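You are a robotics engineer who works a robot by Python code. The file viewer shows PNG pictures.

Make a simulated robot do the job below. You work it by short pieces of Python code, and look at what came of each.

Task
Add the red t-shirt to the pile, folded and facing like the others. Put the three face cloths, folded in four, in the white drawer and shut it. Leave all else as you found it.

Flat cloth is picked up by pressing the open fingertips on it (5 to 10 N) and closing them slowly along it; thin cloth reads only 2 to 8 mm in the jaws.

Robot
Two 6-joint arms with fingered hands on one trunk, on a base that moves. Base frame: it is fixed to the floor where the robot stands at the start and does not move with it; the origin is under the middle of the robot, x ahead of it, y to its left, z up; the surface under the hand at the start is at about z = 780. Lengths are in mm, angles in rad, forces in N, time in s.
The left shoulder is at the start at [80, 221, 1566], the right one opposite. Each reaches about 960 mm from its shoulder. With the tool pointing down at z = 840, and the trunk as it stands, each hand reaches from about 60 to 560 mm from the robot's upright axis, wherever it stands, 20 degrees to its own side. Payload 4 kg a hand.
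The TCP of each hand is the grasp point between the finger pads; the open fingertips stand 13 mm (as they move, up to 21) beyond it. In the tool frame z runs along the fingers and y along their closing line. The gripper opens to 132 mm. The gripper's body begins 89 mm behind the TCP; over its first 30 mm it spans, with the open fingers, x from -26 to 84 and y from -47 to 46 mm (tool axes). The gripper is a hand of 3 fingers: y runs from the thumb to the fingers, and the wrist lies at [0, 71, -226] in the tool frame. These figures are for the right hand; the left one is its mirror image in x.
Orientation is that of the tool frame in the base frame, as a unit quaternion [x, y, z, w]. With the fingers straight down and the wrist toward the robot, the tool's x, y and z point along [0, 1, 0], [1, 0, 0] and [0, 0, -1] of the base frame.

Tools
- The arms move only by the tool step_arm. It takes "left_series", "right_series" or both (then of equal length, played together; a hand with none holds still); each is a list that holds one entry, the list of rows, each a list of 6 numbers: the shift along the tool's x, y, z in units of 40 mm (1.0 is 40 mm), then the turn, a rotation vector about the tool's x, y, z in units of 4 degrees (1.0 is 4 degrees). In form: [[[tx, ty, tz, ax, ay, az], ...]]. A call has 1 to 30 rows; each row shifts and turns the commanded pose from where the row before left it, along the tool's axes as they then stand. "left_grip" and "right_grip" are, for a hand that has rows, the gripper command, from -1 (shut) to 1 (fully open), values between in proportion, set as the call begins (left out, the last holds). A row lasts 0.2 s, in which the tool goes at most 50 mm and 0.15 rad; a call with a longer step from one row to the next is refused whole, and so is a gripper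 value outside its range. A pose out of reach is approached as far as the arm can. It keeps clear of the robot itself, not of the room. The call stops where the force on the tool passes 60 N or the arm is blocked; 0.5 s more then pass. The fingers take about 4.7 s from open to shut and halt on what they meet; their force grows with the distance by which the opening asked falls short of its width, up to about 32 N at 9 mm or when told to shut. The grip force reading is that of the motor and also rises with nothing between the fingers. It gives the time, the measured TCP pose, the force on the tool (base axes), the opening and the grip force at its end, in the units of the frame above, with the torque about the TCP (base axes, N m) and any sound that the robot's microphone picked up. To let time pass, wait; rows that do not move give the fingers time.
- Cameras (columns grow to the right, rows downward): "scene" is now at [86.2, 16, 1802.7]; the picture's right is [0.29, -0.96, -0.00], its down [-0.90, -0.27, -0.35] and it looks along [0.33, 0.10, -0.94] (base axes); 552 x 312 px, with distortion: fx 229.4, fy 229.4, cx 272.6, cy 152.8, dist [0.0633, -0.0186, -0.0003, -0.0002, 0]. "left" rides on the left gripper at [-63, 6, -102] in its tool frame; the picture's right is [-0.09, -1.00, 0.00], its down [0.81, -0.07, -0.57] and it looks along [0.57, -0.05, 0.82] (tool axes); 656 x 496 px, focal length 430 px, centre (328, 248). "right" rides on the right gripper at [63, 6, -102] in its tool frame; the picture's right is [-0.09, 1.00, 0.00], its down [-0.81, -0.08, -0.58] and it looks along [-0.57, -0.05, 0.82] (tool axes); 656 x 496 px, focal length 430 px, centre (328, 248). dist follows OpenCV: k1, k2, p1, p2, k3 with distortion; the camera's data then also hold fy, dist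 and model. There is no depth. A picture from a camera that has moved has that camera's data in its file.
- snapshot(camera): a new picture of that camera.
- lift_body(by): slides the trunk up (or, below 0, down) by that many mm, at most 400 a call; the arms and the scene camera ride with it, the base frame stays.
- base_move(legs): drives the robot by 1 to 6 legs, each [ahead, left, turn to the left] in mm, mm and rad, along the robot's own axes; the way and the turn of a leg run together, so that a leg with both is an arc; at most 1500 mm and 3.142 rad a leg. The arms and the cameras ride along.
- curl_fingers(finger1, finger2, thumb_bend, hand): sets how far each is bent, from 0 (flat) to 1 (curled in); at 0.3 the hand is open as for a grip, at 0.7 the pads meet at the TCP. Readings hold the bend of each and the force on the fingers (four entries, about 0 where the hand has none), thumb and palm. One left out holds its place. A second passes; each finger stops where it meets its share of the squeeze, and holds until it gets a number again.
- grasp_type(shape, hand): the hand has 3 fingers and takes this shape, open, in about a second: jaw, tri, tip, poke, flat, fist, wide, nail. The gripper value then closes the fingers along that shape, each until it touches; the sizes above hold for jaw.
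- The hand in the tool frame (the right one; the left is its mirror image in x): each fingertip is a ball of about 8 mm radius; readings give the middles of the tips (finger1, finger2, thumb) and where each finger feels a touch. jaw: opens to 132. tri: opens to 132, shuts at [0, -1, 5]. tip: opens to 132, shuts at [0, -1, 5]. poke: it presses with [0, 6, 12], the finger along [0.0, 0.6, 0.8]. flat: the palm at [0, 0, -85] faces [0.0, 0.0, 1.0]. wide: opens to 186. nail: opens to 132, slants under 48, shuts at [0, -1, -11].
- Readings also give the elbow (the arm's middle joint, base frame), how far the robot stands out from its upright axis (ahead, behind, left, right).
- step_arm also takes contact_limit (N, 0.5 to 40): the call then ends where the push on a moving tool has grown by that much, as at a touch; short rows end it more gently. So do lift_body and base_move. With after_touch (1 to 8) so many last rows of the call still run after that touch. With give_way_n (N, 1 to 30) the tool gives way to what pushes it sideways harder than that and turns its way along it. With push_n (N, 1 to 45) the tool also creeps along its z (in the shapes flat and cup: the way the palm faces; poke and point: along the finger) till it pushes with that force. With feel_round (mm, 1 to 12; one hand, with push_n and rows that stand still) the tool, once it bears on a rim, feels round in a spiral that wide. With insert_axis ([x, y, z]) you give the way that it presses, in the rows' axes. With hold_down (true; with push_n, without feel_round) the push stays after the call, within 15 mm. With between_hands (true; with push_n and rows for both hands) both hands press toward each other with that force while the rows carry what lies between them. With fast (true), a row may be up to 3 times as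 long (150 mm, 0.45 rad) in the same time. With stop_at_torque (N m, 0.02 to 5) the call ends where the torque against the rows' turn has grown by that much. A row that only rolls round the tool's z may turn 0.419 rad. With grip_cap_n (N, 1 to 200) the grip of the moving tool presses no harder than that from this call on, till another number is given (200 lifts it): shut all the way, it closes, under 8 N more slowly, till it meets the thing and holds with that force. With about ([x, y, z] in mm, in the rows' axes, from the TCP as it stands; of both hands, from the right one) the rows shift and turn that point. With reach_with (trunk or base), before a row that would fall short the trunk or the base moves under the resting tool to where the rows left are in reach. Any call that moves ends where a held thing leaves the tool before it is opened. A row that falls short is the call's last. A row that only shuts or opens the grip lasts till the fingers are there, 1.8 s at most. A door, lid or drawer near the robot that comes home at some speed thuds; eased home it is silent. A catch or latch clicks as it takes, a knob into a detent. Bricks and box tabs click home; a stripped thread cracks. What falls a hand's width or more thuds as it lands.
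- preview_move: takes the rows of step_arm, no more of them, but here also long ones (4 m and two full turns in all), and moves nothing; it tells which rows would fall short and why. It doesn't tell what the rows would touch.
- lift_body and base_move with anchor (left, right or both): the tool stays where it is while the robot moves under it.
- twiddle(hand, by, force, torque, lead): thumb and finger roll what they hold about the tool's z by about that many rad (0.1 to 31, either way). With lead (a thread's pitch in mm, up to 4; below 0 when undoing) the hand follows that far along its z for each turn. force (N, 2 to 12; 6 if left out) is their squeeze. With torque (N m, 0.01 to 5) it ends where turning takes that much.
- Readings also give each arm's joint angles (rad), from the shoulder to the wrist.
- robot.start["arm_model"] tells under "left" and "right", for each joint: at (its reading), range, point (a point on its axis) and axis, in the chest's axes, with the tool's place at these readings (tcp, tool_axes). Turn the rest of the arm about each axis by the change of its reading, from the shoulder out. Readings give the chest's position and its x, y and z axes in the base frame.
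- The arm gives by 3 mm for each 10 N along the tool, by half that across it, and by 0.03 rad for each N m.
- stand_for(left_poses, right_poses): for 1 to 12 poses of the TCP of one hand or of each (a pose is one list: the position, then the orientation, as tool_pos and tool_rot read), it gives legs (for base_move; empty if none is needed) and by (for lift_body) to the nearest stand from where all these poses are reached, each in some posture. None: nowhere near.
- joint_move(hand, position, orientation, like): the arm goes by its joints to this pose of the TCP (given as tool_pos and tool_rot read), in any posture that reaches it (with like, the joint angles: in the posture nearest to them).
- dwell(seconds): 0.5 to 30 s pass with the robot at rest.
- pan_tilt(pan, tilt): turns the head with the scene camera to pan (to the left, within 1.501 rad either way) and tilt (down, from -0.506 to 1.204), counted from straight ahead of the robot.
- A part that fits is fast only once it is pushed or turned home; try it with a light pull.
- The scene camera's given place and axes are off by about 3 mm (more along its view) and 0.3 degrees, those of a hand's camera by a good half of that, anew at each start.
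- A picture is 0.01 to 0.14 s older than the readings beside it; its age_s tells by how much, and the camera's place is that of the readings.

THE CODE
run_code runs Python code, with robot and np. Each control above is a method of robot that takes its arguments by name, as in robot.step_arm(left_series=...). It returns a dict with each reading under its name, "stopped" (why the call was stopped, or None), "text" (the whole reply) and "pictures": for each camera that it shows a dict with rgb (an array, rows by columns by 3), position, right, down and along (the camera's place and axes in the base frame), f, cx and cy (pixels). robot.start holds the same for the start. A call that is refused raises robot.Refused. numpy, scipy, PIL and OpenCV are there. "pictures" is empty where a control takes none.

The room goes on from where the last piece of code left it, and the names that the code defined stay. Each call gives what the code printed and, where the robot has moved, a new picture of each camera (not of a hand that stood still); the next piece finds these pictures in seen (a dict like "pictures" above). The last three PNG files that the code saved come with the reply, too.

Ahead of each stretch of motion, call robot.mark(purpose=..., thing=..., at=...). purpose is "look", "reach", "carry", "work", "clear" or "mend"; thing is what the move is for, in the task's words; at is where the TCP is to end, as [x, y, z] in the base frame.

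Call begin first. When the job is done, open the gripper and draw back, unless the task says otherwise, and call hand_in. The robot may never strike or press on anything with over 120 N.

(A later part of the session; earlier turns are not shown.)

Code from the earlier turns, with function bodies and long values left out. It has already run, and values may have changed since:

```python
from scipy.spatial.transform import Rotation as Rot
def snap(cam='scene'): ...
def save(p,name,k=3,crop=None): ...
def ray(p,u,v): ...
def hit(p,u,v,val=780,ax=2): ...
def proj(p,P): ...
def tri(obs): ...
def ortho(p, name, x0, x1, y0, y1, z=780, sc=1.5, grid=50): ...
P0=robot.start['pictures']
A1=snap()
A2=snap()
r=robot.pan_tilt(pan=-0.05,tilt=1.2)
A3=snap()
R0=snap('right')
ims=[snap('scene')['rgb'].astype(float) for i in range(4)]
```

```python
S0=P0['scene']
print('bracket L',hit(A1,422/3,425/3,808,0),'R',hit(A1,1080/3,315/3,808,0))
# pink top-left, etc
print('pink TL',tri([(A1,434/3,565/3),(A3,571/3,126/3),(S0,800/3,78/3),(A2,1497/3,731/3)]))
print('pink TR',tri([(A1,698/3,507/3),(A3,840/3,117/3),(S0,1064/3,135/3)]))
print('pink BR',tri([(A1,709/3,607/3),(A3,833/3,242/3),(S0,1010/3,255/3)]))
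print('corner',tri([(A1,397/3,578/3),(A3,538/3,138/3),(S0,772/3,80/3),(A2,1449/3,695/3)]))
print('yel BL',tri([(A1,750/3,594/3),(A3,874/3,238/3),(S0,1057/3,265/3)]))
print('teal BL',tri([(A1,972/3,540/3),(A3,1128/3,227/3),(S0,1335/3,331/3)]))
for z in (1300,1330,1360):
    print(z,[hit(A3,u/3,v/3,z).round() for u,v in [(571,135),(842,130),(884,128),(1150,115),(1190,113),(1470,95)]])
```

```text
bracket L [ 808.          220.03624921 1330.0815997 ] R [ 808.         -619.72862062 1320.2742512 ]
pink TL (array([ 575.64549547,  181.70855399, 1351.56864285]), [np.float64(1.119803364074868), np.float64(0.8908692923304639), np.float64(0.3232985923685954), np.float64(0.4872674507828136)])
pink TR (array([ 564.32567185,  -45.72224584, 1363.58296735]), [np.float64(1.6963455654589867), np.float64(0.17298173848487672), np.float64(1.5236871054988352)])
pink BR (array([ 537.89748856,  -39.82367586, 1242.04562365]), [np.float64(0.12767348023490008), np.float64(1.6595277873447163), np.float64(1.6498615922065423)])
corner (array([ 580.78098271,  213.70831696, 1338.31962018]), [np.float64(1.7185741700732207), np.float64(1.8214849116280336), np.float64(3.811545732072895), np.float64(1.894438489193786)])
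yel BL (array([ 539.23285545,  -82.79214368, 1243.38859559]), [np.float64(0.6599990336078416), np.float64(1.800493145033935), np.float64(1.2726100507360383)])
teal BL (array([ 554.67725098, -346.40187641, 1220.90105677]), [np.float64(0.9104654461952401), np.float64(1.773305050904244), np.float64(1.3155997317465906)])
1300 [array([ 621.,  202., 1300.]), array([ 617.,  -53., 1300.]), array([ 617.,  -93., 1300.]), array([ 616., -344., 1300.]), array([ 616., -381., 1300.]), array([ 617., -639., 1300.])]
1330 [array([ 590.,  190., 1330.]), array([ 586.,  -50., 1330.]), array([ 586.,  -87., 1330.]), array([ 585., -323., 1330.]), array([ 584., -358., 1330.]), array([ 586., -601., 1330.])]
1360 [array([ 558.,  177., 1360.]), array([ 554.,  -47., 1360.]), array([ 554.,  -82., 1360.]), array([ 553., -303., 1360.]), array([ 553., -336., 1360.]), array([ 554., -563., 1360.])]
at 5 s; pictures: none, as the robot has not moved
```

```python
from scipy.optimize import least_squares
AM=robot.start['arm_model']
JI=[0,1,3,4,5,6]
def rotm(a,t):
    a=np.array(a,float);a/=np.linalg.norm(a)
    K=np.array([[0,-a[2],a[1]],[a[2],0,-a[0]],[-a[1],a[0],0]])
    return np.eye(3)+np.sin(t)*K+(1-np.cos(t))*K@K
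def fk(h,q):
    m=AM[h];R=np.eye(3);t=np.zeros(3);pts=[]
    for k,j in enumerate(JI):
        p=np.array(m['point'][j]);pts.append(R@p+t)
        Rj=rotm(m['axis'][j],q[k]-m['at'][j])
        t=t+R@(p-Rj@p);R=R@Rj
    return R@np.array(m['tcp'])+t,R@np.array(m['tool_axes']).T,pts
def chest(bx=0,by=0,hd=0,z=1566):
    return np.array([bx+3*np.cos(hd),by+3*np.sin(hd),z]),rotm([0,0,1],hd)
def ik(h,P,R,ch,q0=None):
    c,C=ch;Pl=C.T@(np.array(P,float)-c);Rl=C.T@R
    lo=np.array([AM[h]['range'][j][0] for j in JI]);hi=np.array([AM[h]['range'][j][1] for j in JI])
    def f(q):
        p,r,_=fk(h,q);return np.r_[p-Pl,200*Rot.from_matrix(r.T@Rl).as_rotvec()]
    if q0 is None:q0=np.array([AM[h]['at'][j] for j in JI])
    s=least_squares(f,np.clip(q0,lo+1e-3,hi-1e-3),bounds=(lo,hi),max_nfev=60)
    pts=[C@p+c for p in fk(h,s.x)[2]]
    return s.x,np.linalg.norm(s.fun),pts,np.min(np.r_[s.x-lo,hi-s.x])
def TR(yaw=0,pitch=0,roll=0):
    # yaw: direction of tool y (thumb->fingers) in deg; then base-frame tilts: pitch>0 fingers point to +x ; roll>0 fingers point to +y
    R0=np.array([[0,1,0],[1,0,0],[0,0,-1.]]).T
    return rotm([1,0,0],np.radians(roll))@rotm([0,1,0],-np.radians(pitch))@rotm([0,0,1],np.radians(yaw))@R0
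def caps(h,P,R,pts):
    P=np.array(P,float);sx=1 if h=='right' else -1
    w=pts[4]
    return [(pts[1],pts[2],65),(pts[2],w,50),(w,P+R@[0,0,-135],50),(P+R@[0,0,-135],P+R@[0,0,-60],42),(P+R@[0,0,-110],P+R@[sx*66,6,-104],20),(P+R@[0,0,-60],P,28)]
def segd(a,b,c,d):
    t=np.linspace(0,1,15)[:,None];A=a+(b-a)*t;B=c+(d-c)*t
    return np.min(np.linalg.norm(A[:,None]-B[None],axis=2))
def armgap(c1,c2): return min(segd(a,b,c,d)-r-s for a,b,r in c1 for c,d,s in c2)
def boxgap(cs,lo,hi):
    g=1e9
    for a,b,r in cs:
        A=a+(b-a)*np.linspace(0,1,25)[:,None]
        g=min(g,np.min(np.linalg.norm(np.maximum(0,np.maximum(lo-A,A-hi)),axis=1))-r)
    return g
CL=(np.array([555,-630,1200]),np.array([620,220,1340]))
TB=(np.array([200,-630,600]),np.array([805,1500,780]))
def check(L,Rr,ch,q=None,show=True):
    out={};cs={}
    for h,ps in (('left',L),('right',Rr)):
        if ps is None: continue
        qq,e,pts,mg=ik(h,ps[0],ps[1],ch,None if q is None else q.get(h))
        out[h]=qq;cs[h]=caps(h,ps[0],ps[1],pts)
        if show:print(h[0],np.round(ps[0]),'q',qq.round(2),'err %.0f mg %.2f'%(e,mg),'elb',pts[2].round(),'wr',pts[4].round(),'rail %.0f tab %.0f'%(boxgap(cs[h],*CL),boxgap(cs[h][:4],*TB)))
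    if len(cs)==2 and show:print('   gap %.0f'%armgap(cs['left'],cs['right']))
    return out
for by,z in((60,1300),):
    ch=chest(0,by,0,z);q=None
    for y,hh,rl,rr in((87,0,0,0),(-20,130,-35,-15),(87,10,-35,-15)):
        q=check(([665,y,798+hh],TR(90,0,rl)),([278,y,798+hh],TR(-90,0,rr)),ch,q)
print()
for by,z in((0,1300),(100,1300)):
    ch=chest(0,by,0,z);q=None
    for y,hh,rl,rr in((87,0,0,0),(-20,130,-35,-15),(87,10,-35,-15)):
        q=check(([278,y,798+hh],TR(90,0,rl)),([665,y,798+hh],TR(-90,0,rr)),ch,q)
```

```text
l [665  87 798] q [-0.21  0.64  1.05  0.68 -1.53  1.8 ] err 0 mg 0.48 elb [ 328.  229. 1022.] wr [ 665.  158. 1024.] rail 127 tab 36
r [278  87 798] q [-0.73 -0.28  2.23  0.5  -1.46  2.38] err 0 mg 0.33 elb [  32. -205.  929.] wr [ 278.   16. 1024.] rail 278 tab 36
   gap 59
l [665 -20 928] q [-0.19  0.64  1.18  1.27 -1.46  1.87] err 0 mg 0.55 elb [ 331.  232. 1023.] wr [ 665.  167. 1072.] rail 83 tab 155
r [278 -20 928] q [-0.6  -0.2   2.57  0.39 -2.01  2.42] err 26 mg 0.00 elb [  50. -182.  925.] wr [ 269.  -31. 1143.] rail 241 tab 144
   gap 109
l [665  87 808] q [-0.01  0.61  0.88  1.31 -1.54  1.5 ] err 0 mg 0.47 elb [ 327.  278. 1016.] wr [665. 274. 952.] rail 180 tab 35
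r [278  87 808] q [-0.88 -0.14  2.17  0.28 -1.69  2.53] err 0 mg 0.32 elb [  72. -171.  924.] wr [ 278.   77. 1044.] rail 268 tab 44
   gap 66

l [278  87 798] q [-0.31 -0.45  2.36  0.66 -1.64  2.02] err 0 mg 0.21 elb [-41. 260. 945.] wr [ 278.  158. 1024.] rail 278 tab 36
r [665  87 798] q [-0.39  0.77  0.81  0.66 -1.33  1.88] err 0 mg 0.67 elb [ 348. -112. 1058.] wr [ 665.   16. 1024.] rail 113 tab 36
   gap 131
l [278 -20 928] q [-0.26 -0.41  2.48  1.21 -1.47  2.13] err 0 mg 0.09 elb [-29. 250. 941.] wr [ 278.  167. 1072.] rail 255 tab 155
r [665 -20 928] q [-0.32  0.77  1.23  0.43 -1.83  2.03] err 0 mg 0.18 elb [ 354. -131. 1058.] wr [ 665.  -30. 1164.] rail -1 tab 164
   gap 76
l [278  87 808] q [ 0.26 -0.48  2.17  1.33 -1.86  1.62] err 0 mg 0.15 elb [-54. 184. 950.] wr [278. 274. 952.] rail 326 tab 35
r [665  87 808] q [-0.47  0.89  0.64  0.4  -1.34  1.99] err 0 mg 0.60 elb [ 362.  -77. 1096.] wr [ 665.   77. 1044.] rail 85 tab 44
   gap 196
l [278  87 798] q [-0.69 -0.3   2.25  0.52 -1.48  2.34] err 0 mg 0.31 elb [ 23. 369. 931.] wr [ 278.  158. 1024.] rail 278 tab 36
r [665  87 798] q [-0.23  0.65  1.03  0.68 -1.51  1.82] err 0 mg 0.50 elb [ 330.  -62. 1025.] wr [ 665.   16. 1024.] rail 126 tab 36
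   gap 68
l [278 -20 928] q [-0.66 -0.27  2.38  0.97 -1.19  2.32] err 0 mg 0.19 elb [ 31. 359. 928.] wr [ 278.  167. 1072.] rail 255 tab 155
r [665 -20 928] q [-0.15  0.7   1.35  0.47 -1.94  1.92] err 0 mg 0.06 elb [ 348.  -79. 1039.] wr [ 665.  -30. 1164.] rail -0 tab 164
   gap 25
l [278  87 808] q [-0.23 -0.48  2.17  1.28 -1.38  1.75] err 0 mg 0.40 elb [-57. 353. 951.] wr [278. 274. 952.] rail 326 tab 35
r [665  87 808] q [-0.33  0.71  0.98  0.41 -1.54  1.92] err 0 mg 0.46 elb [ 339.  -33. 1041.] wr [ 665.   77. 1044.] rail 106 tab 44
   gap 125
at 5 s; pictures: none, as the robot has not moved
```

```python
from scipy.spatial.transform import Slerp, RotationSpline
from scipy.interpolate import PchipInterpolator
ST=dict(r)
def upd(r):
    global ST
    ST.update({k:v for k,v in r.items() if k!='pictures'});return r
def pose(h): return np.array(ST[h+'_tool_pos'],float),Rot.from_quat(ST[h+'_tool_rot']).as_matrix()
def curch(): return np.array(ST['chest position'],float),np.array(ST['chest axes'],float).T
def curq(): return {h:np.array(ST[h+'_joint angles'])[JI] for h in('left','right')}
def gv(mm): return float(np.clip(mm/66.-1,-1,1))
def show(r=None):
    r=r or ST
    print('t',r['clock'],'stopped:',r['stopped'],'base',r['robot x, y, heading'],'chest z',r['chest position'][2])
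    for h in('left','right'):
        print(' ',h[0],r[h+'_tool_pos'],r[h+'_tool_rot'],'F',r[h+'_wrist_force'],'gap',r[h+'_finger_gap'],'gf',r[h+'_grip_force'],'ff',r[h+'_finger forces'],'tips',r[h+'_fingertips'])
    ex=[l for l in r['text'].split('\n') if not any(l.startswith(k) for k in('clock','left_','right_','trunk travel','robot x','stands out','chest','head pan'))]
    if ex:print('  ',ex)
def plan(W,v=25,w=0.12,n=None,ease=True):
    # W: {hand:[(pos,R),...]} same number of waypoints; returns dense poses
    K={h:[pose(h)]+[(np.array(p,float),R) for p,R in W[h]] for h in W}
    m=len(next(iter(K.values())))
    d=[max(max(np.linalg.norm(K[h][i+1][0]-K[h][i][0])/v,Rot.from_matrix(K[h][i][1].T@K[h][i+1][1]).magnitude()/w,0.05) for h in K) for i in range(m-1)]
    T=np.r_[0,np.cumsum(d)]
    if n is None:n=int(np.ceil(T[-1]+(2 if ease and T[-1]>3 else 0)))
    n=max(n,1)
    wt=np.ones(n)
    if ease and n>=5: wt[[0,-1]]=.35;wt[[1,-2]]=.75
    s=np.minimum(np.cumsum(wt)/wt.sum()*T[-1],T[-1])
    out={}
    for h in K:
        Pp=PchipInterpolator(T,np.array([k[0] for k in K[h]]))(s)
        Rr=Slerp(T,Rot.from_matrix([k[1] for k in K[h]]))(s).as_matrix()
        out[h]=list(zip(Pp,Rr))
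    return out
def rows(h,ps):
    p,R=pose(h);o=[]
    for P,Q in ps:
        o.append([float(a) for a in np.r_[R.T@(P-p)/40,np.degrees(Rot.from_matrix(R.T@Q).as_rotvec())/4]]);p,R=P,Q
    return o
def audit(D,ch=None,obst={}):
    ch=ch or curch();q=curq();n=len(next(iter(D.values())))
    res=dict(err=0,mg=9,gap=999,rail=999,tab=999,dq=0)
    for i in range(n):
        cs={}
        for h in('left','right'):
            P,R=D[h][i] if h in D else pose(h)
            qq,e,pts,mg=ik(h,P,R,ch,q[h]);res['dq']=max(res['dq'],np.abs(qq-q[h]).max());q[h]=qq;cs[h]=caps(h,P,R,pts)
            if e>3:print('  short',h,i,P.round(),qq.round(2),round(e))
            res['err']=max(res['err'],e);res['mg']=min(res['mg'],mg)
            res['rail']=min(res['rail'],boxgap(cs[h],*CL));res['tab']=min(res['tab'],boxgap(cs[h][:5],*TB))
            for k,b in obst.items():res[k]=min(res.get(k,999),boxgap(cs[h],*b))
        res['gap']=min(res['gap'],armgap(cs['left'],cs['right']))
    print('audit n=%d'%n,{k:round(float(v),2) for k,v in res.items()},{h:q[h].round(2) for h in q})
    return res
def run(D,grip={},tail=0,quiet=False,**kw):
    a={}
    for h in D:
        a[h+'_series']=[rows(h,D[h])+[[0.]*6]*tail]
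        if h in grip:a[h+'_grip']=gv(grip[h])
    r=upd(robot.step_arm(**a,**kw))
    if not quiet:show(r)
    return r
def prev(D):
    r=robot.preview_move(**{h+'_series':[rows(h,D[h])] for h in D});print(r['text'][:600])
def hold(hs,n,grip={},**kw):
    return run({h:[pose(h)]*n for h in hs},grip,**kw)
for z in (1300,1340):
    ch=chest(0,0,0,z);q=None
    for y,hh,rl,rr in((86,0,0,0),(-20,130,-35,0),(66,15,-40,-20)):
        q=check(([662,y,798+hh],TR(90,0,rl)),([285,y,798+hh],TR(-90,0 if hh==0 else 10,rr)),ch,q)
D=plan({'left':[([450,170,880],TR(90))],'right':[([330,-60,880],TR(-90))]},v=35,w=0.14)
audit(D);prev(D)
for z in (1566,1450,1320): check(D['left'][-1],D['right'][-1],chest(0,0,0,z))
```

```text
l [662  86 798] q [-0.11  0.59  1.12  0.69 -1.61  1.75] err 0 mg 0.39 elb [ 320.  194. 1011.] wr [ 662.  157. 1024.] rail 128 tab 36
r [285  86 798] q [-0.86 -0.15  2.12  0.44 -1.43  2.49] err 0 mg 0.45 elb [  69. -234.  924.] wr [ 285.   15. 1024.] rail 273 tab 36
   gap 23
l [662 -20 928] q [-0.09  0.61  1.24  1.29 -1.56  1.86] err 0 mg 0.45 elb [ 324.  198. 1014.] wr [ 662.  167. 1072.] rail 83 tab 155
r [285 -20 928] q [-0.66 -0.19  2.57  0.47 -1.82  2.42] err 16 mg 0.00 elb [  55. -240.  925.] wr [ 264.  -79. 1146.] rail 246 tab 140
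   gap 108
l [662  66 813] q [ 0.08  0.62  0.84  1.39 -1.63  1.45] err 0 mg 0.38 elb [ 327.  240. 1017.] wr [662. 265. 940.] rail 182 tab 37
r [285  66 813] q [-1.06 -0.05  2.1   0.05 -1.67  2.56] err 0 mg 0.34 elb [  89. -205.  924.] wr [ 246.   76. 1046.] rail 295 tab 47
   gap 46
l [662  86 798] q [-0.11  0.6   1.    0.69 -1.52  1.67] err 0 mg 0.49 elb [ 321.  194. 1052.] wr [ 662.  157. 1024.] rail 117 tab 36
r [285  86 798] q [-0.86 -0.17  2.03  0.45 -1.32  2.43] err 0 mg 0.54 elb [  63. -241.  964.] wr [ 285.   15. 1024.] rail 273 tab 36
   gap 48
l [662 -20 928] q [-0.09  0.59  1.15  1.3  -1.53  1.76] err 0 mg 0.48 elb [ 320.  199. 1051.] wr [ 662.  167. 1072.] rail 80 tab 155
r [285 -20 928] q [-0.67 -0.33  2.55  0.44 -1.63  2.34] err 0 mg 0.02 elb [  14. -273.  973.] wr [ 246.  -91. 1150.] rail 253 tab 165
   gap 109
l [662  66 813] q [ 0.08  0.68  0.6   1.38 -1.59  1.27] err 0 mg 0.41 elb [ 346.  241. 1074.] wr [662. 265. 940.] rail 150 tab 37
r [285  66 813] q [-1.06 -0.09  2.01  0.05 -1.55  2.55] err 0 mg 0.45 elb [  83. -216.  963.] wr [ 246.   76. 1046.] rail 295 tab 47
   gap 71
audit n=14 {'err': 0.0, 'mg': 0.01, 'gap': 159.42, 'rail': 79.56, 'tab': 72.25, 'dq': 0.15} {'left': array([ 0.05, -0.  ,  1.43,  0.7 , -1.5 ,  1.44]), 'right': array([-0.35, -0.28,  1.7 ,  0.7 , -1.23,  1.74])}
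every row is in reach
left fingertips at the last pose, as now bent (base frame): [[461.0, 245.0, 876.0], [437.0, 245.0, 876.0], [449.0, 96.0, 877.0]]
right fingertips at the last pose, as now bent (base frame): [[341.0, -134.0, 875.0], [317.0, -134.0, 875.0], [329.0, 15.0, 876.0]]
l [450. 170. 880.] q [ 0.05 -0.    1.43  0.7  -1.5   1.44] err 0 mg 0.51 elb [ 117.  223. 1191.] wr [ 450.  241. 1106.] rail 93 tab 118
r [330. -60. 880.] q [-0.35 -0.28  1.7   0.7  -1.23  1.74] err 0 mg 0.78 elb [  18. -244. 1195.] wr [ 330. -131. 1106.] rail 194 tab 118
   gap 159
l [450. 170. 880.] q [ 0.05 -0.03  1.8   0.71 -1.76  1.66] err 0 mg 0.25 elb [ 108.  222. 1074.] wr [ 450.  241. 1106.] rail 93 tab 118
r [330. -60. 880.] q [-0.35 -0.31  2.06  0.65 -1.49  1.95] err 0 mg 0.51 elb [   7. -247. 1081.] wr [ 330. -131. 1106.] rail 194 tab 118
   gap 159
l [450. 170. 880.] q [ 0.05  0.05  2.09  0.79 -2.01  1.93] err 6 mg 0.00 elb [138. 224. 948.] wr [ 445.  240. 1103.] rail 98 tab 114
r [330. -60. 880.] q [-0.35 -0.21  2.37  0.67 -1.82  2.21] err 0 mg 0.19 elb [  44. -234.  945.] wr [ 330. -131. 1106.] rail 194 tab 118
   gap 159
at 5 s; pictures: scene
```

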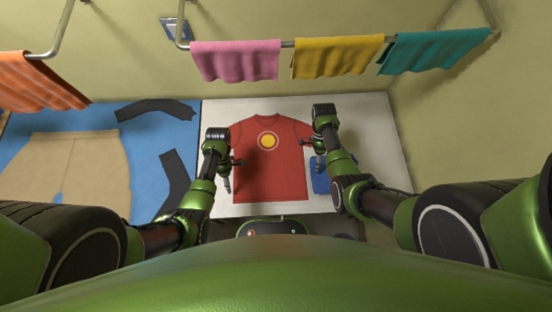

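```python
robot.mark(purpose='reach',thing='red t-shirt, left fold line',at=[662,86,800])
D=plan({'left':[([520,130,860],TR(90))],'right':[([305,20,865],TR(-90))]},v=35,w=0.14)
a=audit(D)
if a['err']<3 and a['gap']>20:
    run(D,{'left':48,'right':48})
    r=upd(robot.lift_body(by=-205,anchor='both'));show(r)
    D=plan({'left':[([662,86,835],TR(90))],'right':[([285,86,835],TR(-90))]},v=30)
    a=audit(D)
    if a['err']<3 and a['gap']>20: run(D)
```

```text
audit n=14 {'err': 0.0, 'mg': 0.02, 'gap': 107.89, 'rail': 69.45, 'tab': 71.68, 'dq': 0.17} {'left': array([-0.05,  0.22,  1.09,  0.72, -1.35,  1.44]), 'right': array([-0.65, -0.22,  1.61,  0.65, -1.02,  1.97])}
t 9.5 stopped: None base [-0.8, -1.3, 0.001] chest z 1566.3
  l [518.5, 130.3, 860.8] [0.0, 1.0, 0.0, 0.0] F [0.1, 0.2, -0.2] gap 47.2 gf 0.0 ff [0.0, 0.1, 0.0, 0.0, 0.0, 0.1] tips [[-12.7, 32.0, 5.0], [11.9, 32.1, 5.5], [0.4, -32.9, 4.2]]
  r [303.8, 19.7, 865.4] [1.0, 0.0, 0.003, 0.001] F [0.4, -0.1, -0.3] gap 46.4 gf 0.0 ff [0.0, 0.0, 0.1, 0.1, 0.1, 0.0] tips [[12.5, 31.5, 4.9], [-11.6, 31.2, 4.6], [0.0, -32.0, 4.1]]
   ["left joints allow a turn about the tool's z of: [4.712, -1.222]", "right joints allow a turn about the tool's z of: [0.524, -1.745]"]
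t 13.0 stopped: None base [-0.8, -1.3, 0.001] chest z 1361.7
  l [518.4, 130.9, 861.2] [0.0, 1.0, 0.0, 0.0] F [0.2, 0.2, 0.3] gap 47.3 gf 0.0 ff [0.1, 0.0, 0.0, 0.0, 0.0, 0.1] tips [[-12.7, 32.0, 5.0], [11.9, 32.1, 5.5], [0.4, -32.9, 4.2]]
  r [304.2, 20.4, 866.4] [1.0, 0.0, 0.003, 0.001] F [-0.4, -0.3, -0.5] gap 46.4 gf 0.1 ff [0.0, 0.0, 0.0, 0.0, 0.0, 0.0] tips [[12.5, 31.5, 4.9], [-11.6, 31.2, 4.6], [0.0, -32.0, 4.1]]
audit n=8 {'err': 0.0, 'mg': 0.2, 'gap': 32.08, 'rail': 68.12, 'tab': 73.0, 'dq': 0.13} {'left': array([-0.11,  0.6 ,  1.05,  0.69, -1.56,  1.7 ]), 'right': array([-0.85, -0.16,  2.06,  0.45, -1.36,  2.45])}
t 15.1 stopped: None base [-0.8, -1.3, 0.001] chest z 1361.7
  l [662.1, 85.8, 835.1] [0.0, 1.0, 0.0, -0.002] F [-0.1, -0.1, 0.1] gap 47.3 gf 0.1 ff [0.0, 0.0, 0.1, 0.0, 0.1, 0.1] tips [[-12.7, 32.0, 5.0], [11.9, 32.1, 5.5], [0.4, -32.9, 4.2]]
  r [284.8, 85.5, 833.9] [1.0, 0.0, -0.002, 0.002] F [-0.5, -0.4, 0.3] gap 46.4 gf 0.0 ff [0.0, 0.0, 0.1, 0.0, 0.0, 0.1] tips [[12.5, 31.5, 4.9], [-11.6, 31.2, 4.6], [0.0, -32.0, 4.1]]
   ["left joints allow a turn about the tool's z of: [1.222, -1.222]", "right joints allow a turn about the tool's z of: [0.349, -1.047]"]
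at 15 s; pictures: scene, right, left
```

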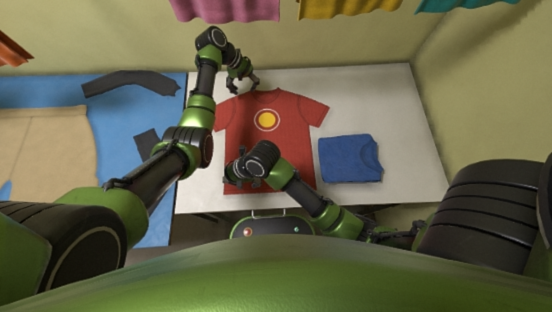

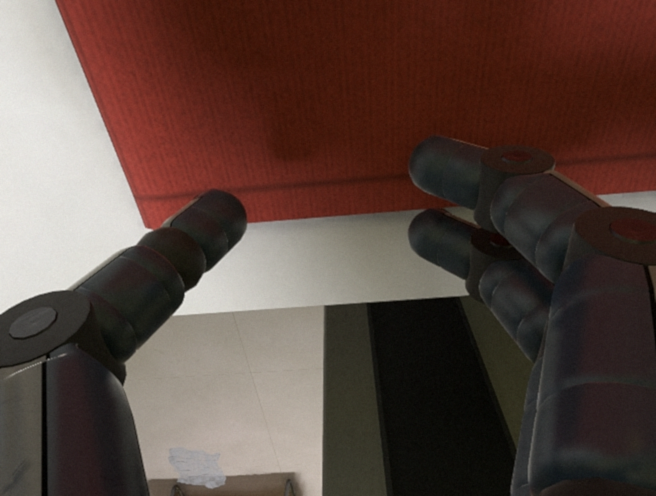

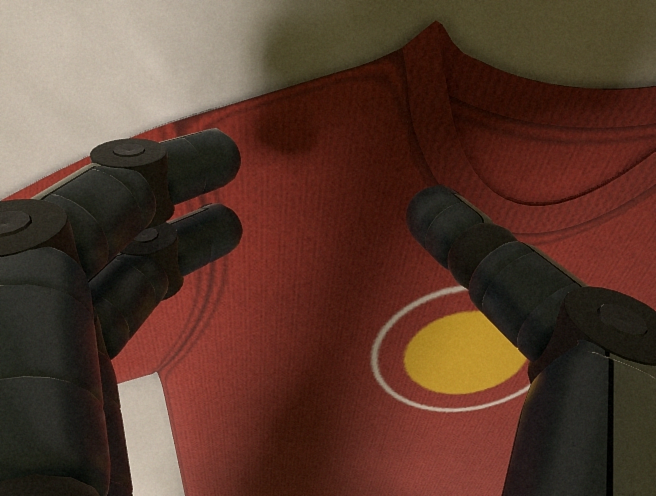

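```python
def avg(cam='scene',n=4,g=1.0):
    ps=[snap(cam) for i in range(n)];p=dict(ps[-1])
    p['rgb']=np.clip(np.mean([x['rgb'].astype(float) for x in ps],0)*g,0,255).astype(np.uint8);return p
B1=avg();ortho(B1,'b1.png',150,850,-500,400,sc=1.7)
BL=avg('left',2,1.4);BR=avg('right',2,1.4)
ortho(BL,'bl.png',450,740,-80,260,z=782,sc=3)
ortho(BR,'br.png',180,380,-20,200,z=782,sc=3)
```

```text
at 15 s; pictures: b1.png, bl.png, br.png
```

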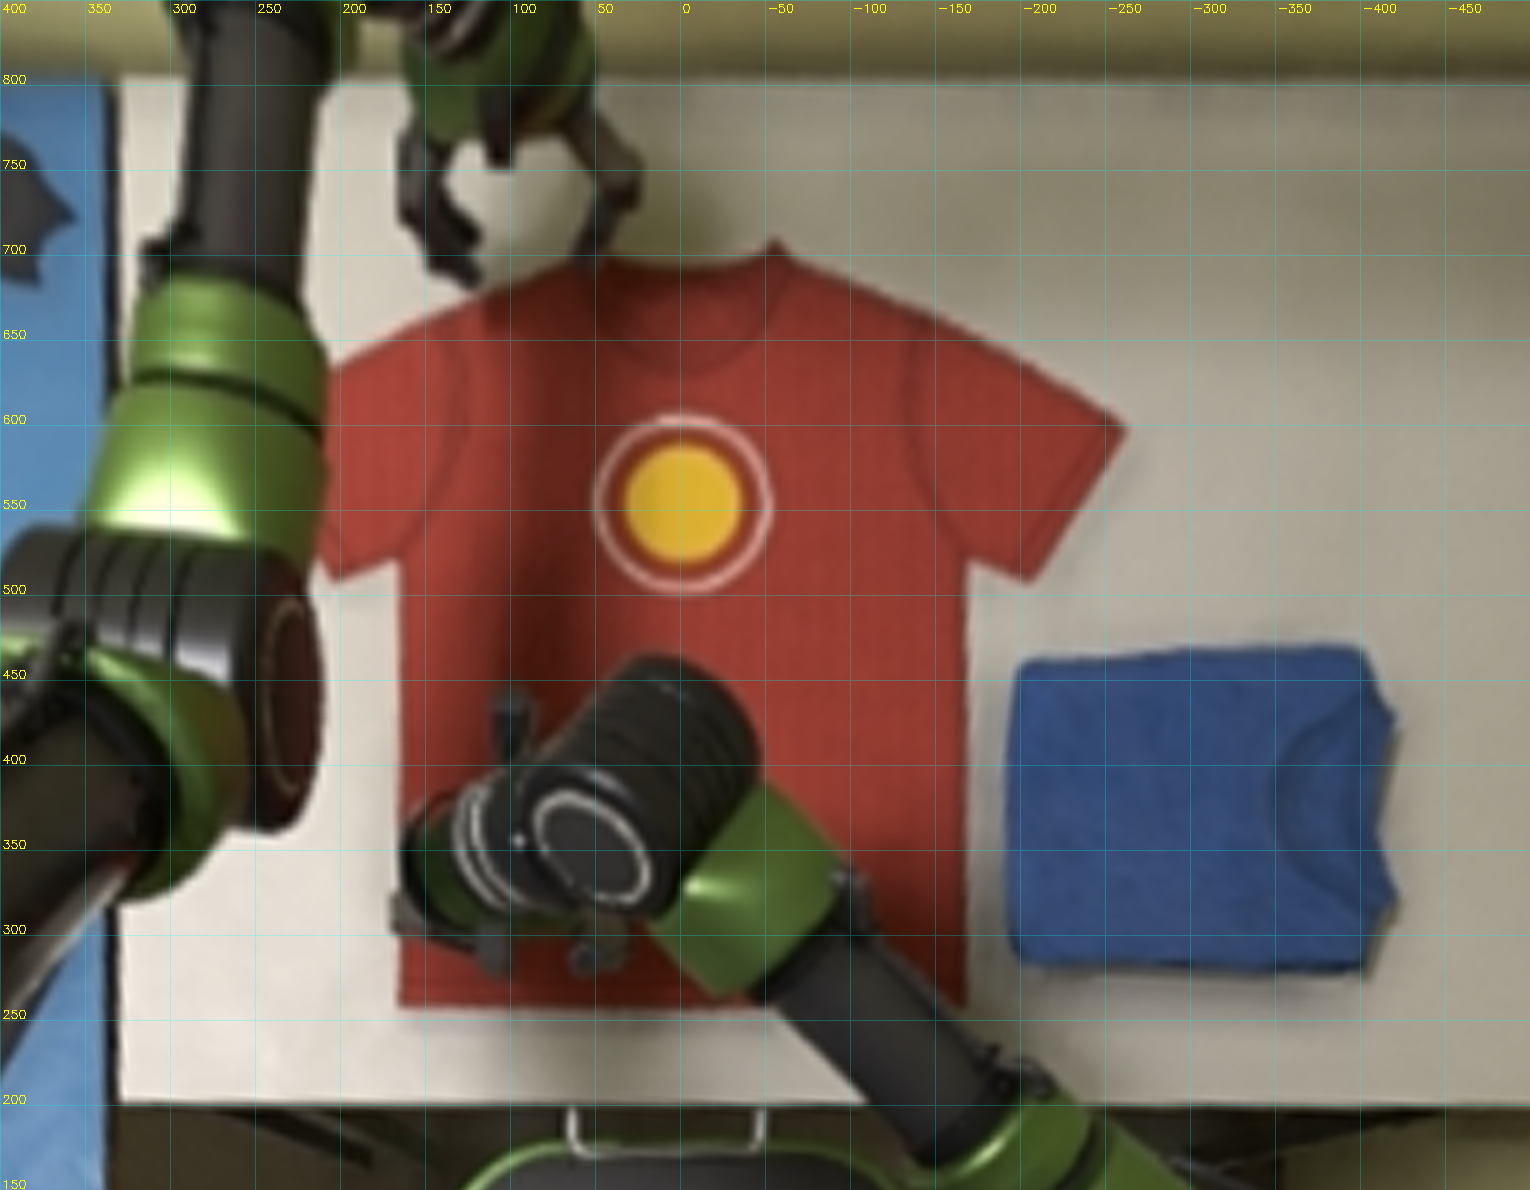

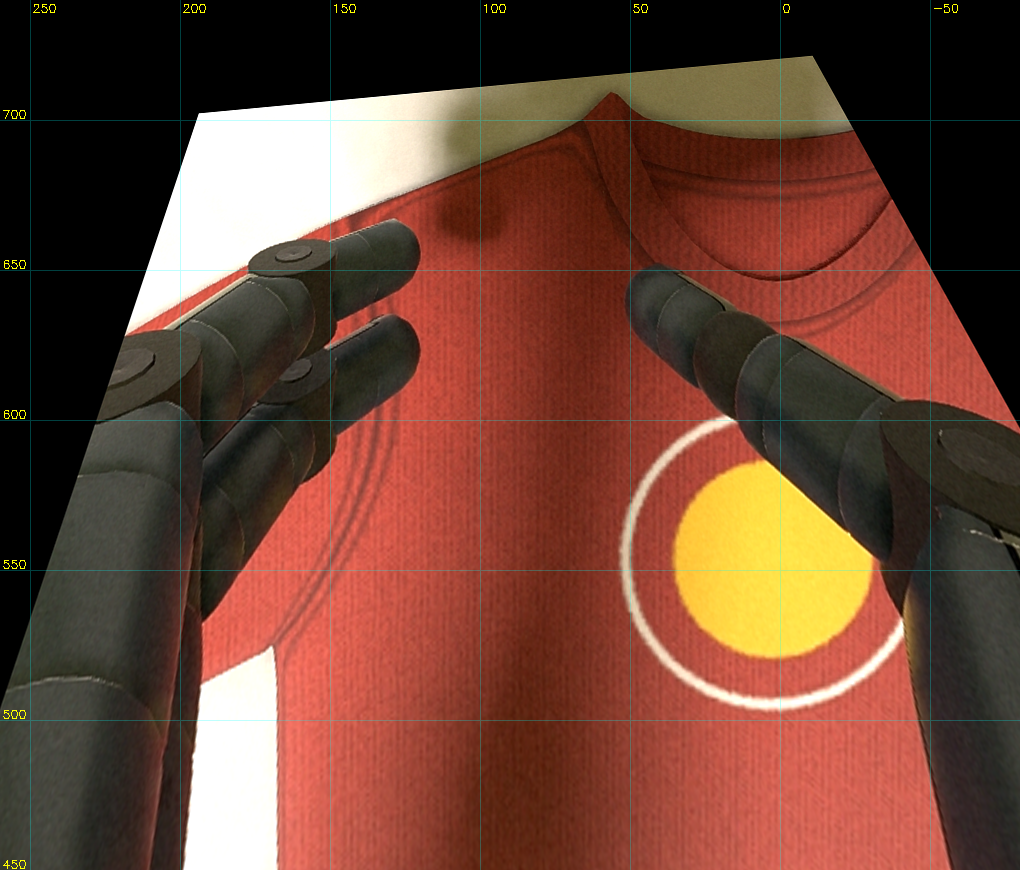

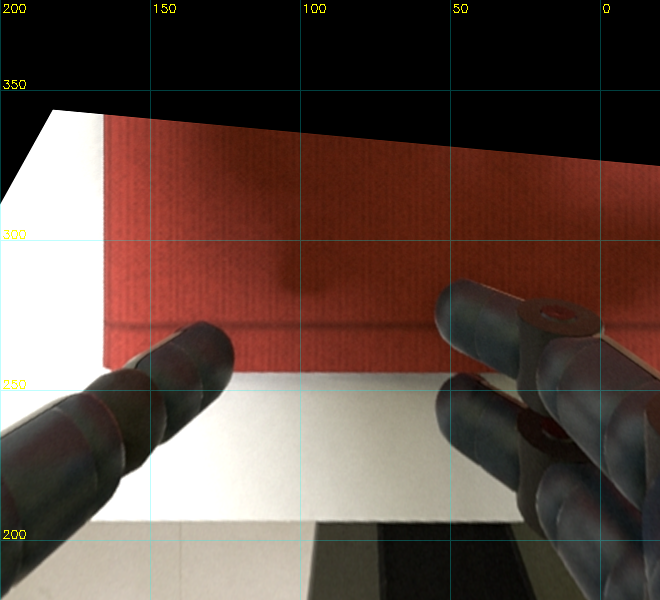

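```python
D=plan({'left':[([657,87,798],TR(90))],'right':[([283,86,798],TR(-90))]},v=12)
run(D,quiet=True)
hold(['left','right'],6,push_n=7)
hold(['left','right'],11,{'left':0,'right':0},push_n=7)
```

```text
t 18.7 stopped: None base [-0.8, -1.3, 0.001] chest z 1361.8
  l [658.1, 86.7, 795.7] [0.0, 1.0, 0.001, 0.003] F [-1.7, 1.0, 8.3] gap 48.1 gf 0.1 ff [0.0, 0.0, 0.1, 0.1, 0.0, 0.0] tips [[-12.7, 32.0, 5.0], [11.9, 32.1, 5.5], [0.4, -32.9, 4.2]]
  r [283.0, 87.0, 795.5] [1.0, 0.0, -0.001, -0.002] F [0.3, -0.6, 6.1] gap 49.9 gf 0.0 ff [0.1, 0.1, 0.0, 0.1, 0.1, 0.0] tips [[12.1, 32.4, 5.2], [-11.8, 32.5, 4.8], [0.1, -33.1, 3.4]]
   ["left joints allow a turn about the tool's z of: [0.873, -1.222]", "right joints allow a turn about the tool's z of: [0.349, -1.222]"]
t 23.6 stopped: None base [-0.8, -1.3, 0.001] chest z 1361.8
  l [658.6, 86.7, 795.8] [0.0, 1.0, 0.0, 0.004] F [-1.5, 0.9, 6.7] gap 1.3 gf 31.6 ff [0.0, 0.0, 0.0, 0.1, 0.1, 0.0] tips [[-12.8, 4.3, 6.5], [11.9, 5.7, 5.2], [-0.1, -13.9, 3.6]]
  r [283.8, 86.9, 795.9] [1.0, 0.0, -0.001, -0.003] F [0.0, -1.2, 7.3] gap 0.0 gf 32.0 ff [0.0, 0.0, 0.0, 0.0, 0.0, 0.0] tips [[11.6, 8.6, 4.2], [-12.2, 7.8, 5.1], [-0.6, -4.3, 3.7]]
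   ["left joints allow a turn about the tool's z of: [0.873, -1.222]", "right joints allow a turn about the tool's z of: [0.349, -1.222]"]
at 24 s; pictures: scene, right, left
```

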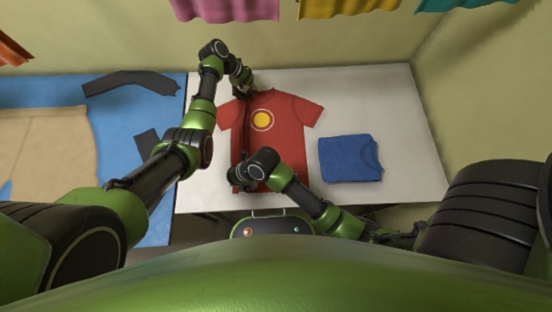

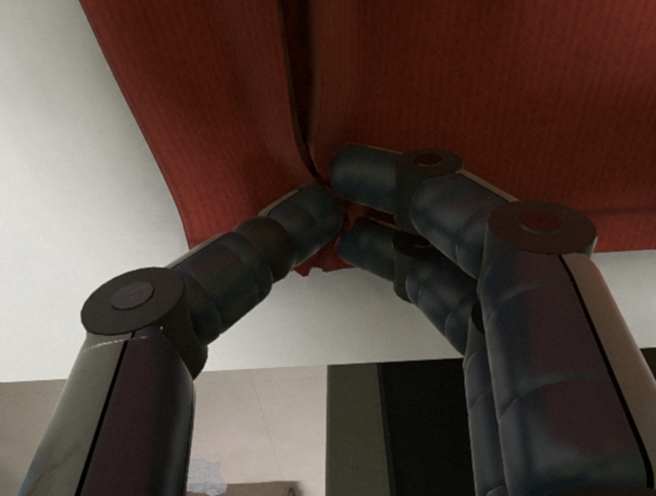

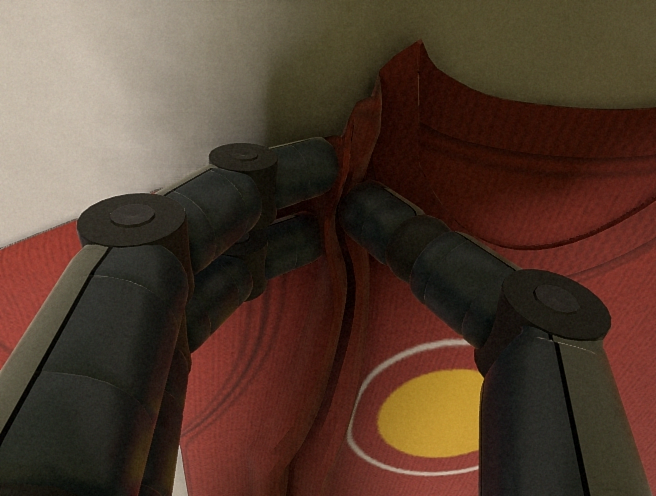

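```python
robot.mark(purpose='work',thing='red t-shirt: fold left side under',at=[660,0,945])
W={'left':[([658,80,825],TR(90,0,-3)),([660,35,895],TR(90,0,-20)),([660,0,945],TR(90,0,-35))],
   'right':[([282,80,825],TR(-90,0,0)),([280,35,895],TR(-90,3,-4)),([280,0,945],TR(-90,5,-8))]}
D=plan(W,v=14,w=0.08);a=audit(D)
if a['err']<3 and a['gap']>15: run(D)
```

```text
audit n=15 {'err': 0.0, 'mg': 0.12, 'gap': 44.83, 'rail': 62.84, 'tab': 38.45, 'dq': 0.06} {'left': array([-0.06,  0.59,  1.15,  1.3 , -1.56,  1.74]), 'right': array([-0.79, -0.18,  2.45,  0.34, -1.79,  2.48])}
t 27.1 stopped: None base [-0.8, -1.3, 0.001] chest z 1361.7
  l [659.1, 0.6, 941.9] [-0.001, 0.954, -0.301, -0.001] F [-1.6, 1.6, -0.1] gap 1.6 gf 31.9 ff [0.0, 0.0, 0.1, 0.0, 0.0, 0.0] tips [[-12.8, 4.3, 6.5], [12.4, 4.6, 4.0], [-0.1, -13.9, 3.6]]
  r [279.5, -0.1, 941.7] [0.997, 0.002, 0.045, 0.069] F [0.3, -0.4, -0.1] gap 0.0 gf 31.6 ff [0.0, 0.1, 0.0, 0.0, 0.1, 0.0] tips [[11.6, 8.6, 4.2], [-12.2, 7.8, 5.1], [-0.3, -3.3, 2.9]]
   ["left joints allow a turn about the tool's z of: [0.698, -1.047]", "right joints allow a turn about the tool's z of: [0.524, -0.349]"]
at 27 s; pictures: scene, right, left
```

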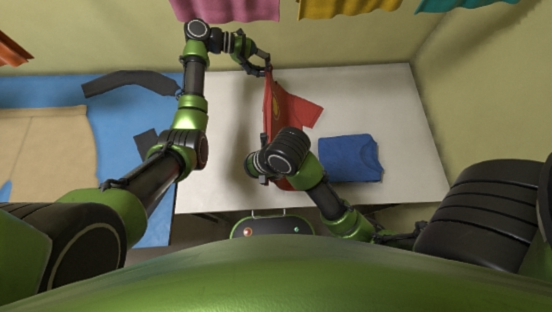

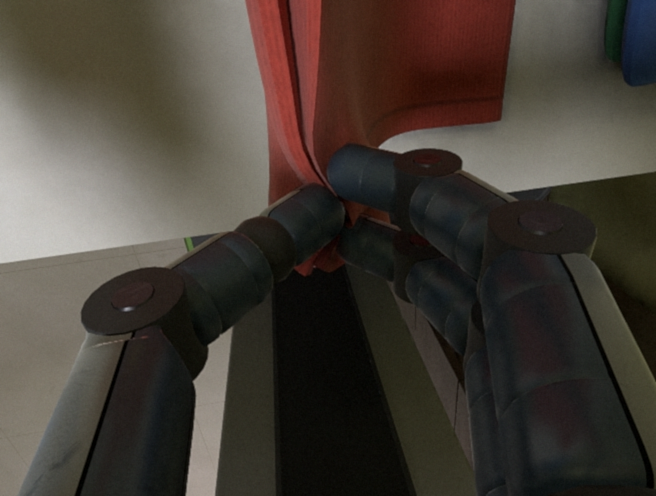

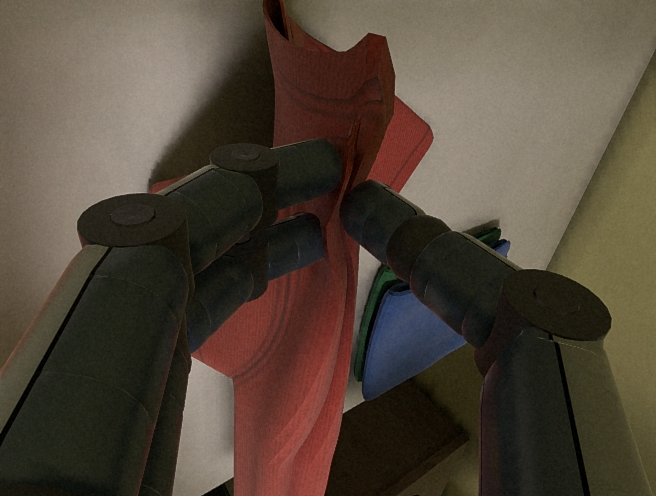

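```python
robot.mark(purpose='work',thing='red t-shirt: lay left side under',at=[660,150,808])
W={'left':[([660,30,920],TR(90,0,-35)),([660,95,856],TR(90,0,-33)),([660,150,809],TR(90,0,-30))],
   'right':[([280,30,918],TR(-90,5,-10)),([280,95,853],TR(-90,4,-14)),([280,150,803],TR(-90,3,-16))]}
D=plan(W,v=13,w=0.08);a=audit(D)
if a['err']<3 and a['gap']>15: run(D)
```

```text
audit n=18 {'err': 0.0, 'mg': 0.13, 'gap': 38.07, 'rail': 68.02, 'tab': 38.6, 'dq': 0.05} {'left': array([ 0.18,  0.7 ,  0.59,  1.19, -1.63,  1.25]), 'right': array([-1.09,  0.09,  1.73,  0.15, -1.43,  2.65])}
t 31.9 stopped: None base [-0.8, -1.3, 0.001] chest z 1361.8
  l [660.9, 150.4, 808.9] [0.001, 0.966, -0.26, -0.002] F [-1.9, 0.6, 0.8] gap 1.6 gf 32.2 ff [0.0, 0.0, 0.1, 0.1, 0.1, 0.0] tips [[-12.8, 4.3, 6.5], [12.4, 4.6, 4.0], [-0.1, -13.9, 3.6]]
  r [279.7, 149.8, 803.3] [0.99, 0.005, 0.026, 0.141] F [-0.2, -1.3, 2.3] gap 0.0 gf 32.5 ff [0.0, 0.1, 0.0, 0.0, 0.0, 0.0] tips [[11.6, 8.6, 4.2], [-12.2, 7.8, 5.1], [-0.3, -3.3, 2.9]]
   ["left joints allow a turn about the tool's z of: [0.175, -0.524]", "right joints allow a turn about the tool's z of: [0.349, -0.873]"]
at 32 s; pictures: scene, right, left
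```

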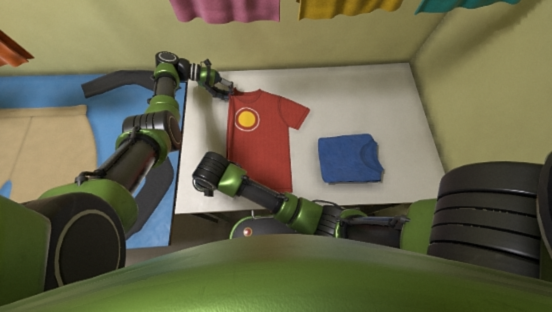

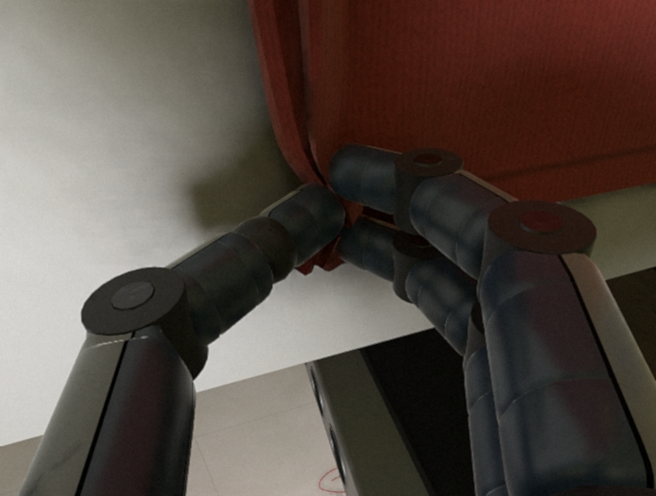

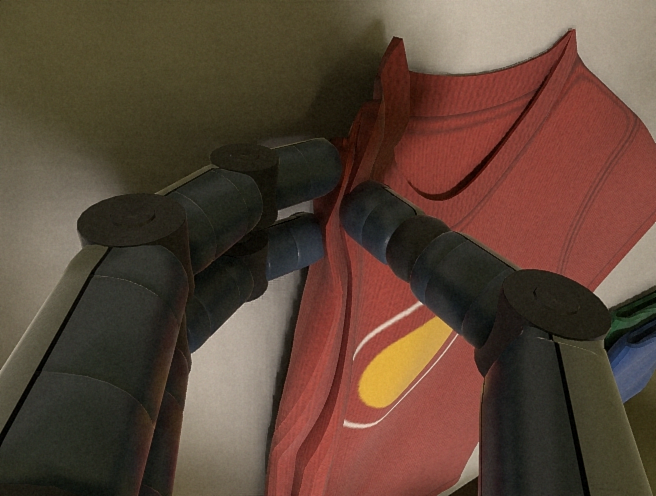

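```python
robot.mark(purpose='clear',thing='red t-shirt',at=[660,175,865])
W={'left':[([660,156,814],TR(90,0,-30)),([655,178,865],TR(90,0,-22))],
   'right':[([280,153,808],TR(-90,3,-16)),([280,160,865],TR(-90,0,-6))]}
D=plan(W,v=12,w=0.08)
for h in D: D[h]=[pose(h)]*3+D[h]
a=audit(D)
if a['err']<3 and a['gap']>15: run(D,{'left':36,'right':36})
B2=avg();ortho(B2,'b2.png',150,850,-500,400,z=784,sc=1.7)
```

```text
audit n=11 {'err': 0.0, 'mg': 0.26, 'gap': 7.3, 'rail': 118.38, 'tab': 38.79, 'dq': 0.08} {'left': array([ 0.18,  0.59,  1.02,  1.08, -1.75,  1.52]), 'right': array([-1.03,  0.06,  1.93,  0.29, -1.48,  2.65])}
at 32 s; pictures: b2.png
```

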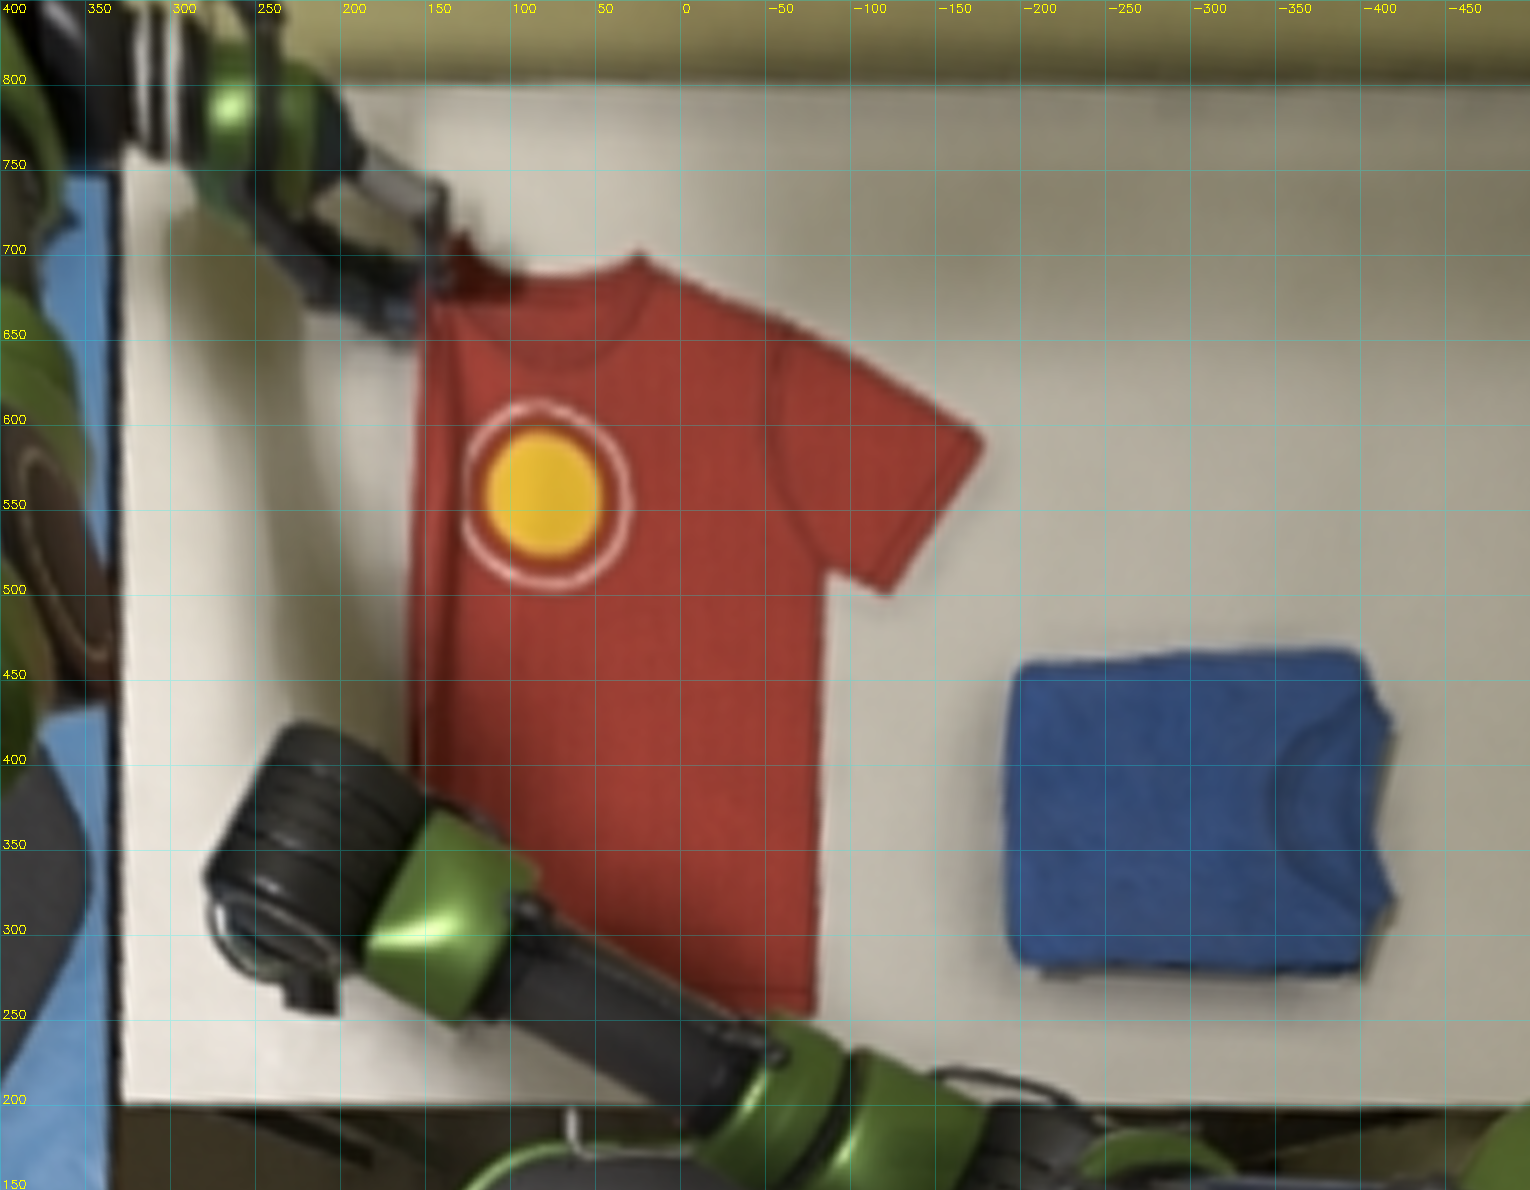

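```python
W={'left':[([660,156,814],TR(90,0,-30)),([650,172,865],TR(90,0,-28))],
   'right':[([280,151,808],TR(-90,3,-14)),([280,140,862],TR(-90,0,2))]}
D=plan(W,v=12,w=0.08)
for h in D: D[h]=[pose(h)]*3+D[h]
a=audit(D)
if a['err']<3 and a['gap']>15: run(D,{'left':36,'right':36})
B2=avg();ortho(B2,'b2.png',150,850,-500,400,z=784,sc=1.7)
```

```text
audit n=11 {'err': 0.0, 'mg': 0.25, 'gap': 43.63, 'rail': 132.96, 'tab': 38.79, 'dq': 0.07} {'left': array([ 0.2 ,  0.59,  0.97,  1.18, -1.76,  1.49]), 'right': array([-0.95, -0.06,  2.03,  0.41, -1.36,  2.57])}
t 35.4 stopped: None base [-0.8, -1.3, 0.001] chest z 1361.8
  l [649.8, 171.9, 864.8] [0.001, 0.971, -0.24, 0.003] F [-0.4, 1.2, 0.3] gap 37.3 gf 0.0 ff [0.0, 0.0, 0.0, 0.0, 0.0, 0.0] tips [[-11.8, 26.7, 4.7], [11.8, 26.4, 5.4], [0.6, -26.9, 4.0]]
  r [279.4, 140.5, 861.3] [1.0, -0.001, -0.002, -0.017] F [0.0, 0.1, -0.6] gap 37.3 gf 0.0 ff [0.1, 0.1, 0.1, 0.0, 0.0, 0.0] tips [[11.5, 25.7, 5.3], [-11.6, 25.9, 5.3], [0.2, -27.0, 4.5]]
   ["left joints allow a turn about the tool's z of: [0.524, -1.396]", "right joints allow a turn about the tool's z of: [0.349, -1.047]"]
at 35 s; pictures: scene, right, left, b2.png
```

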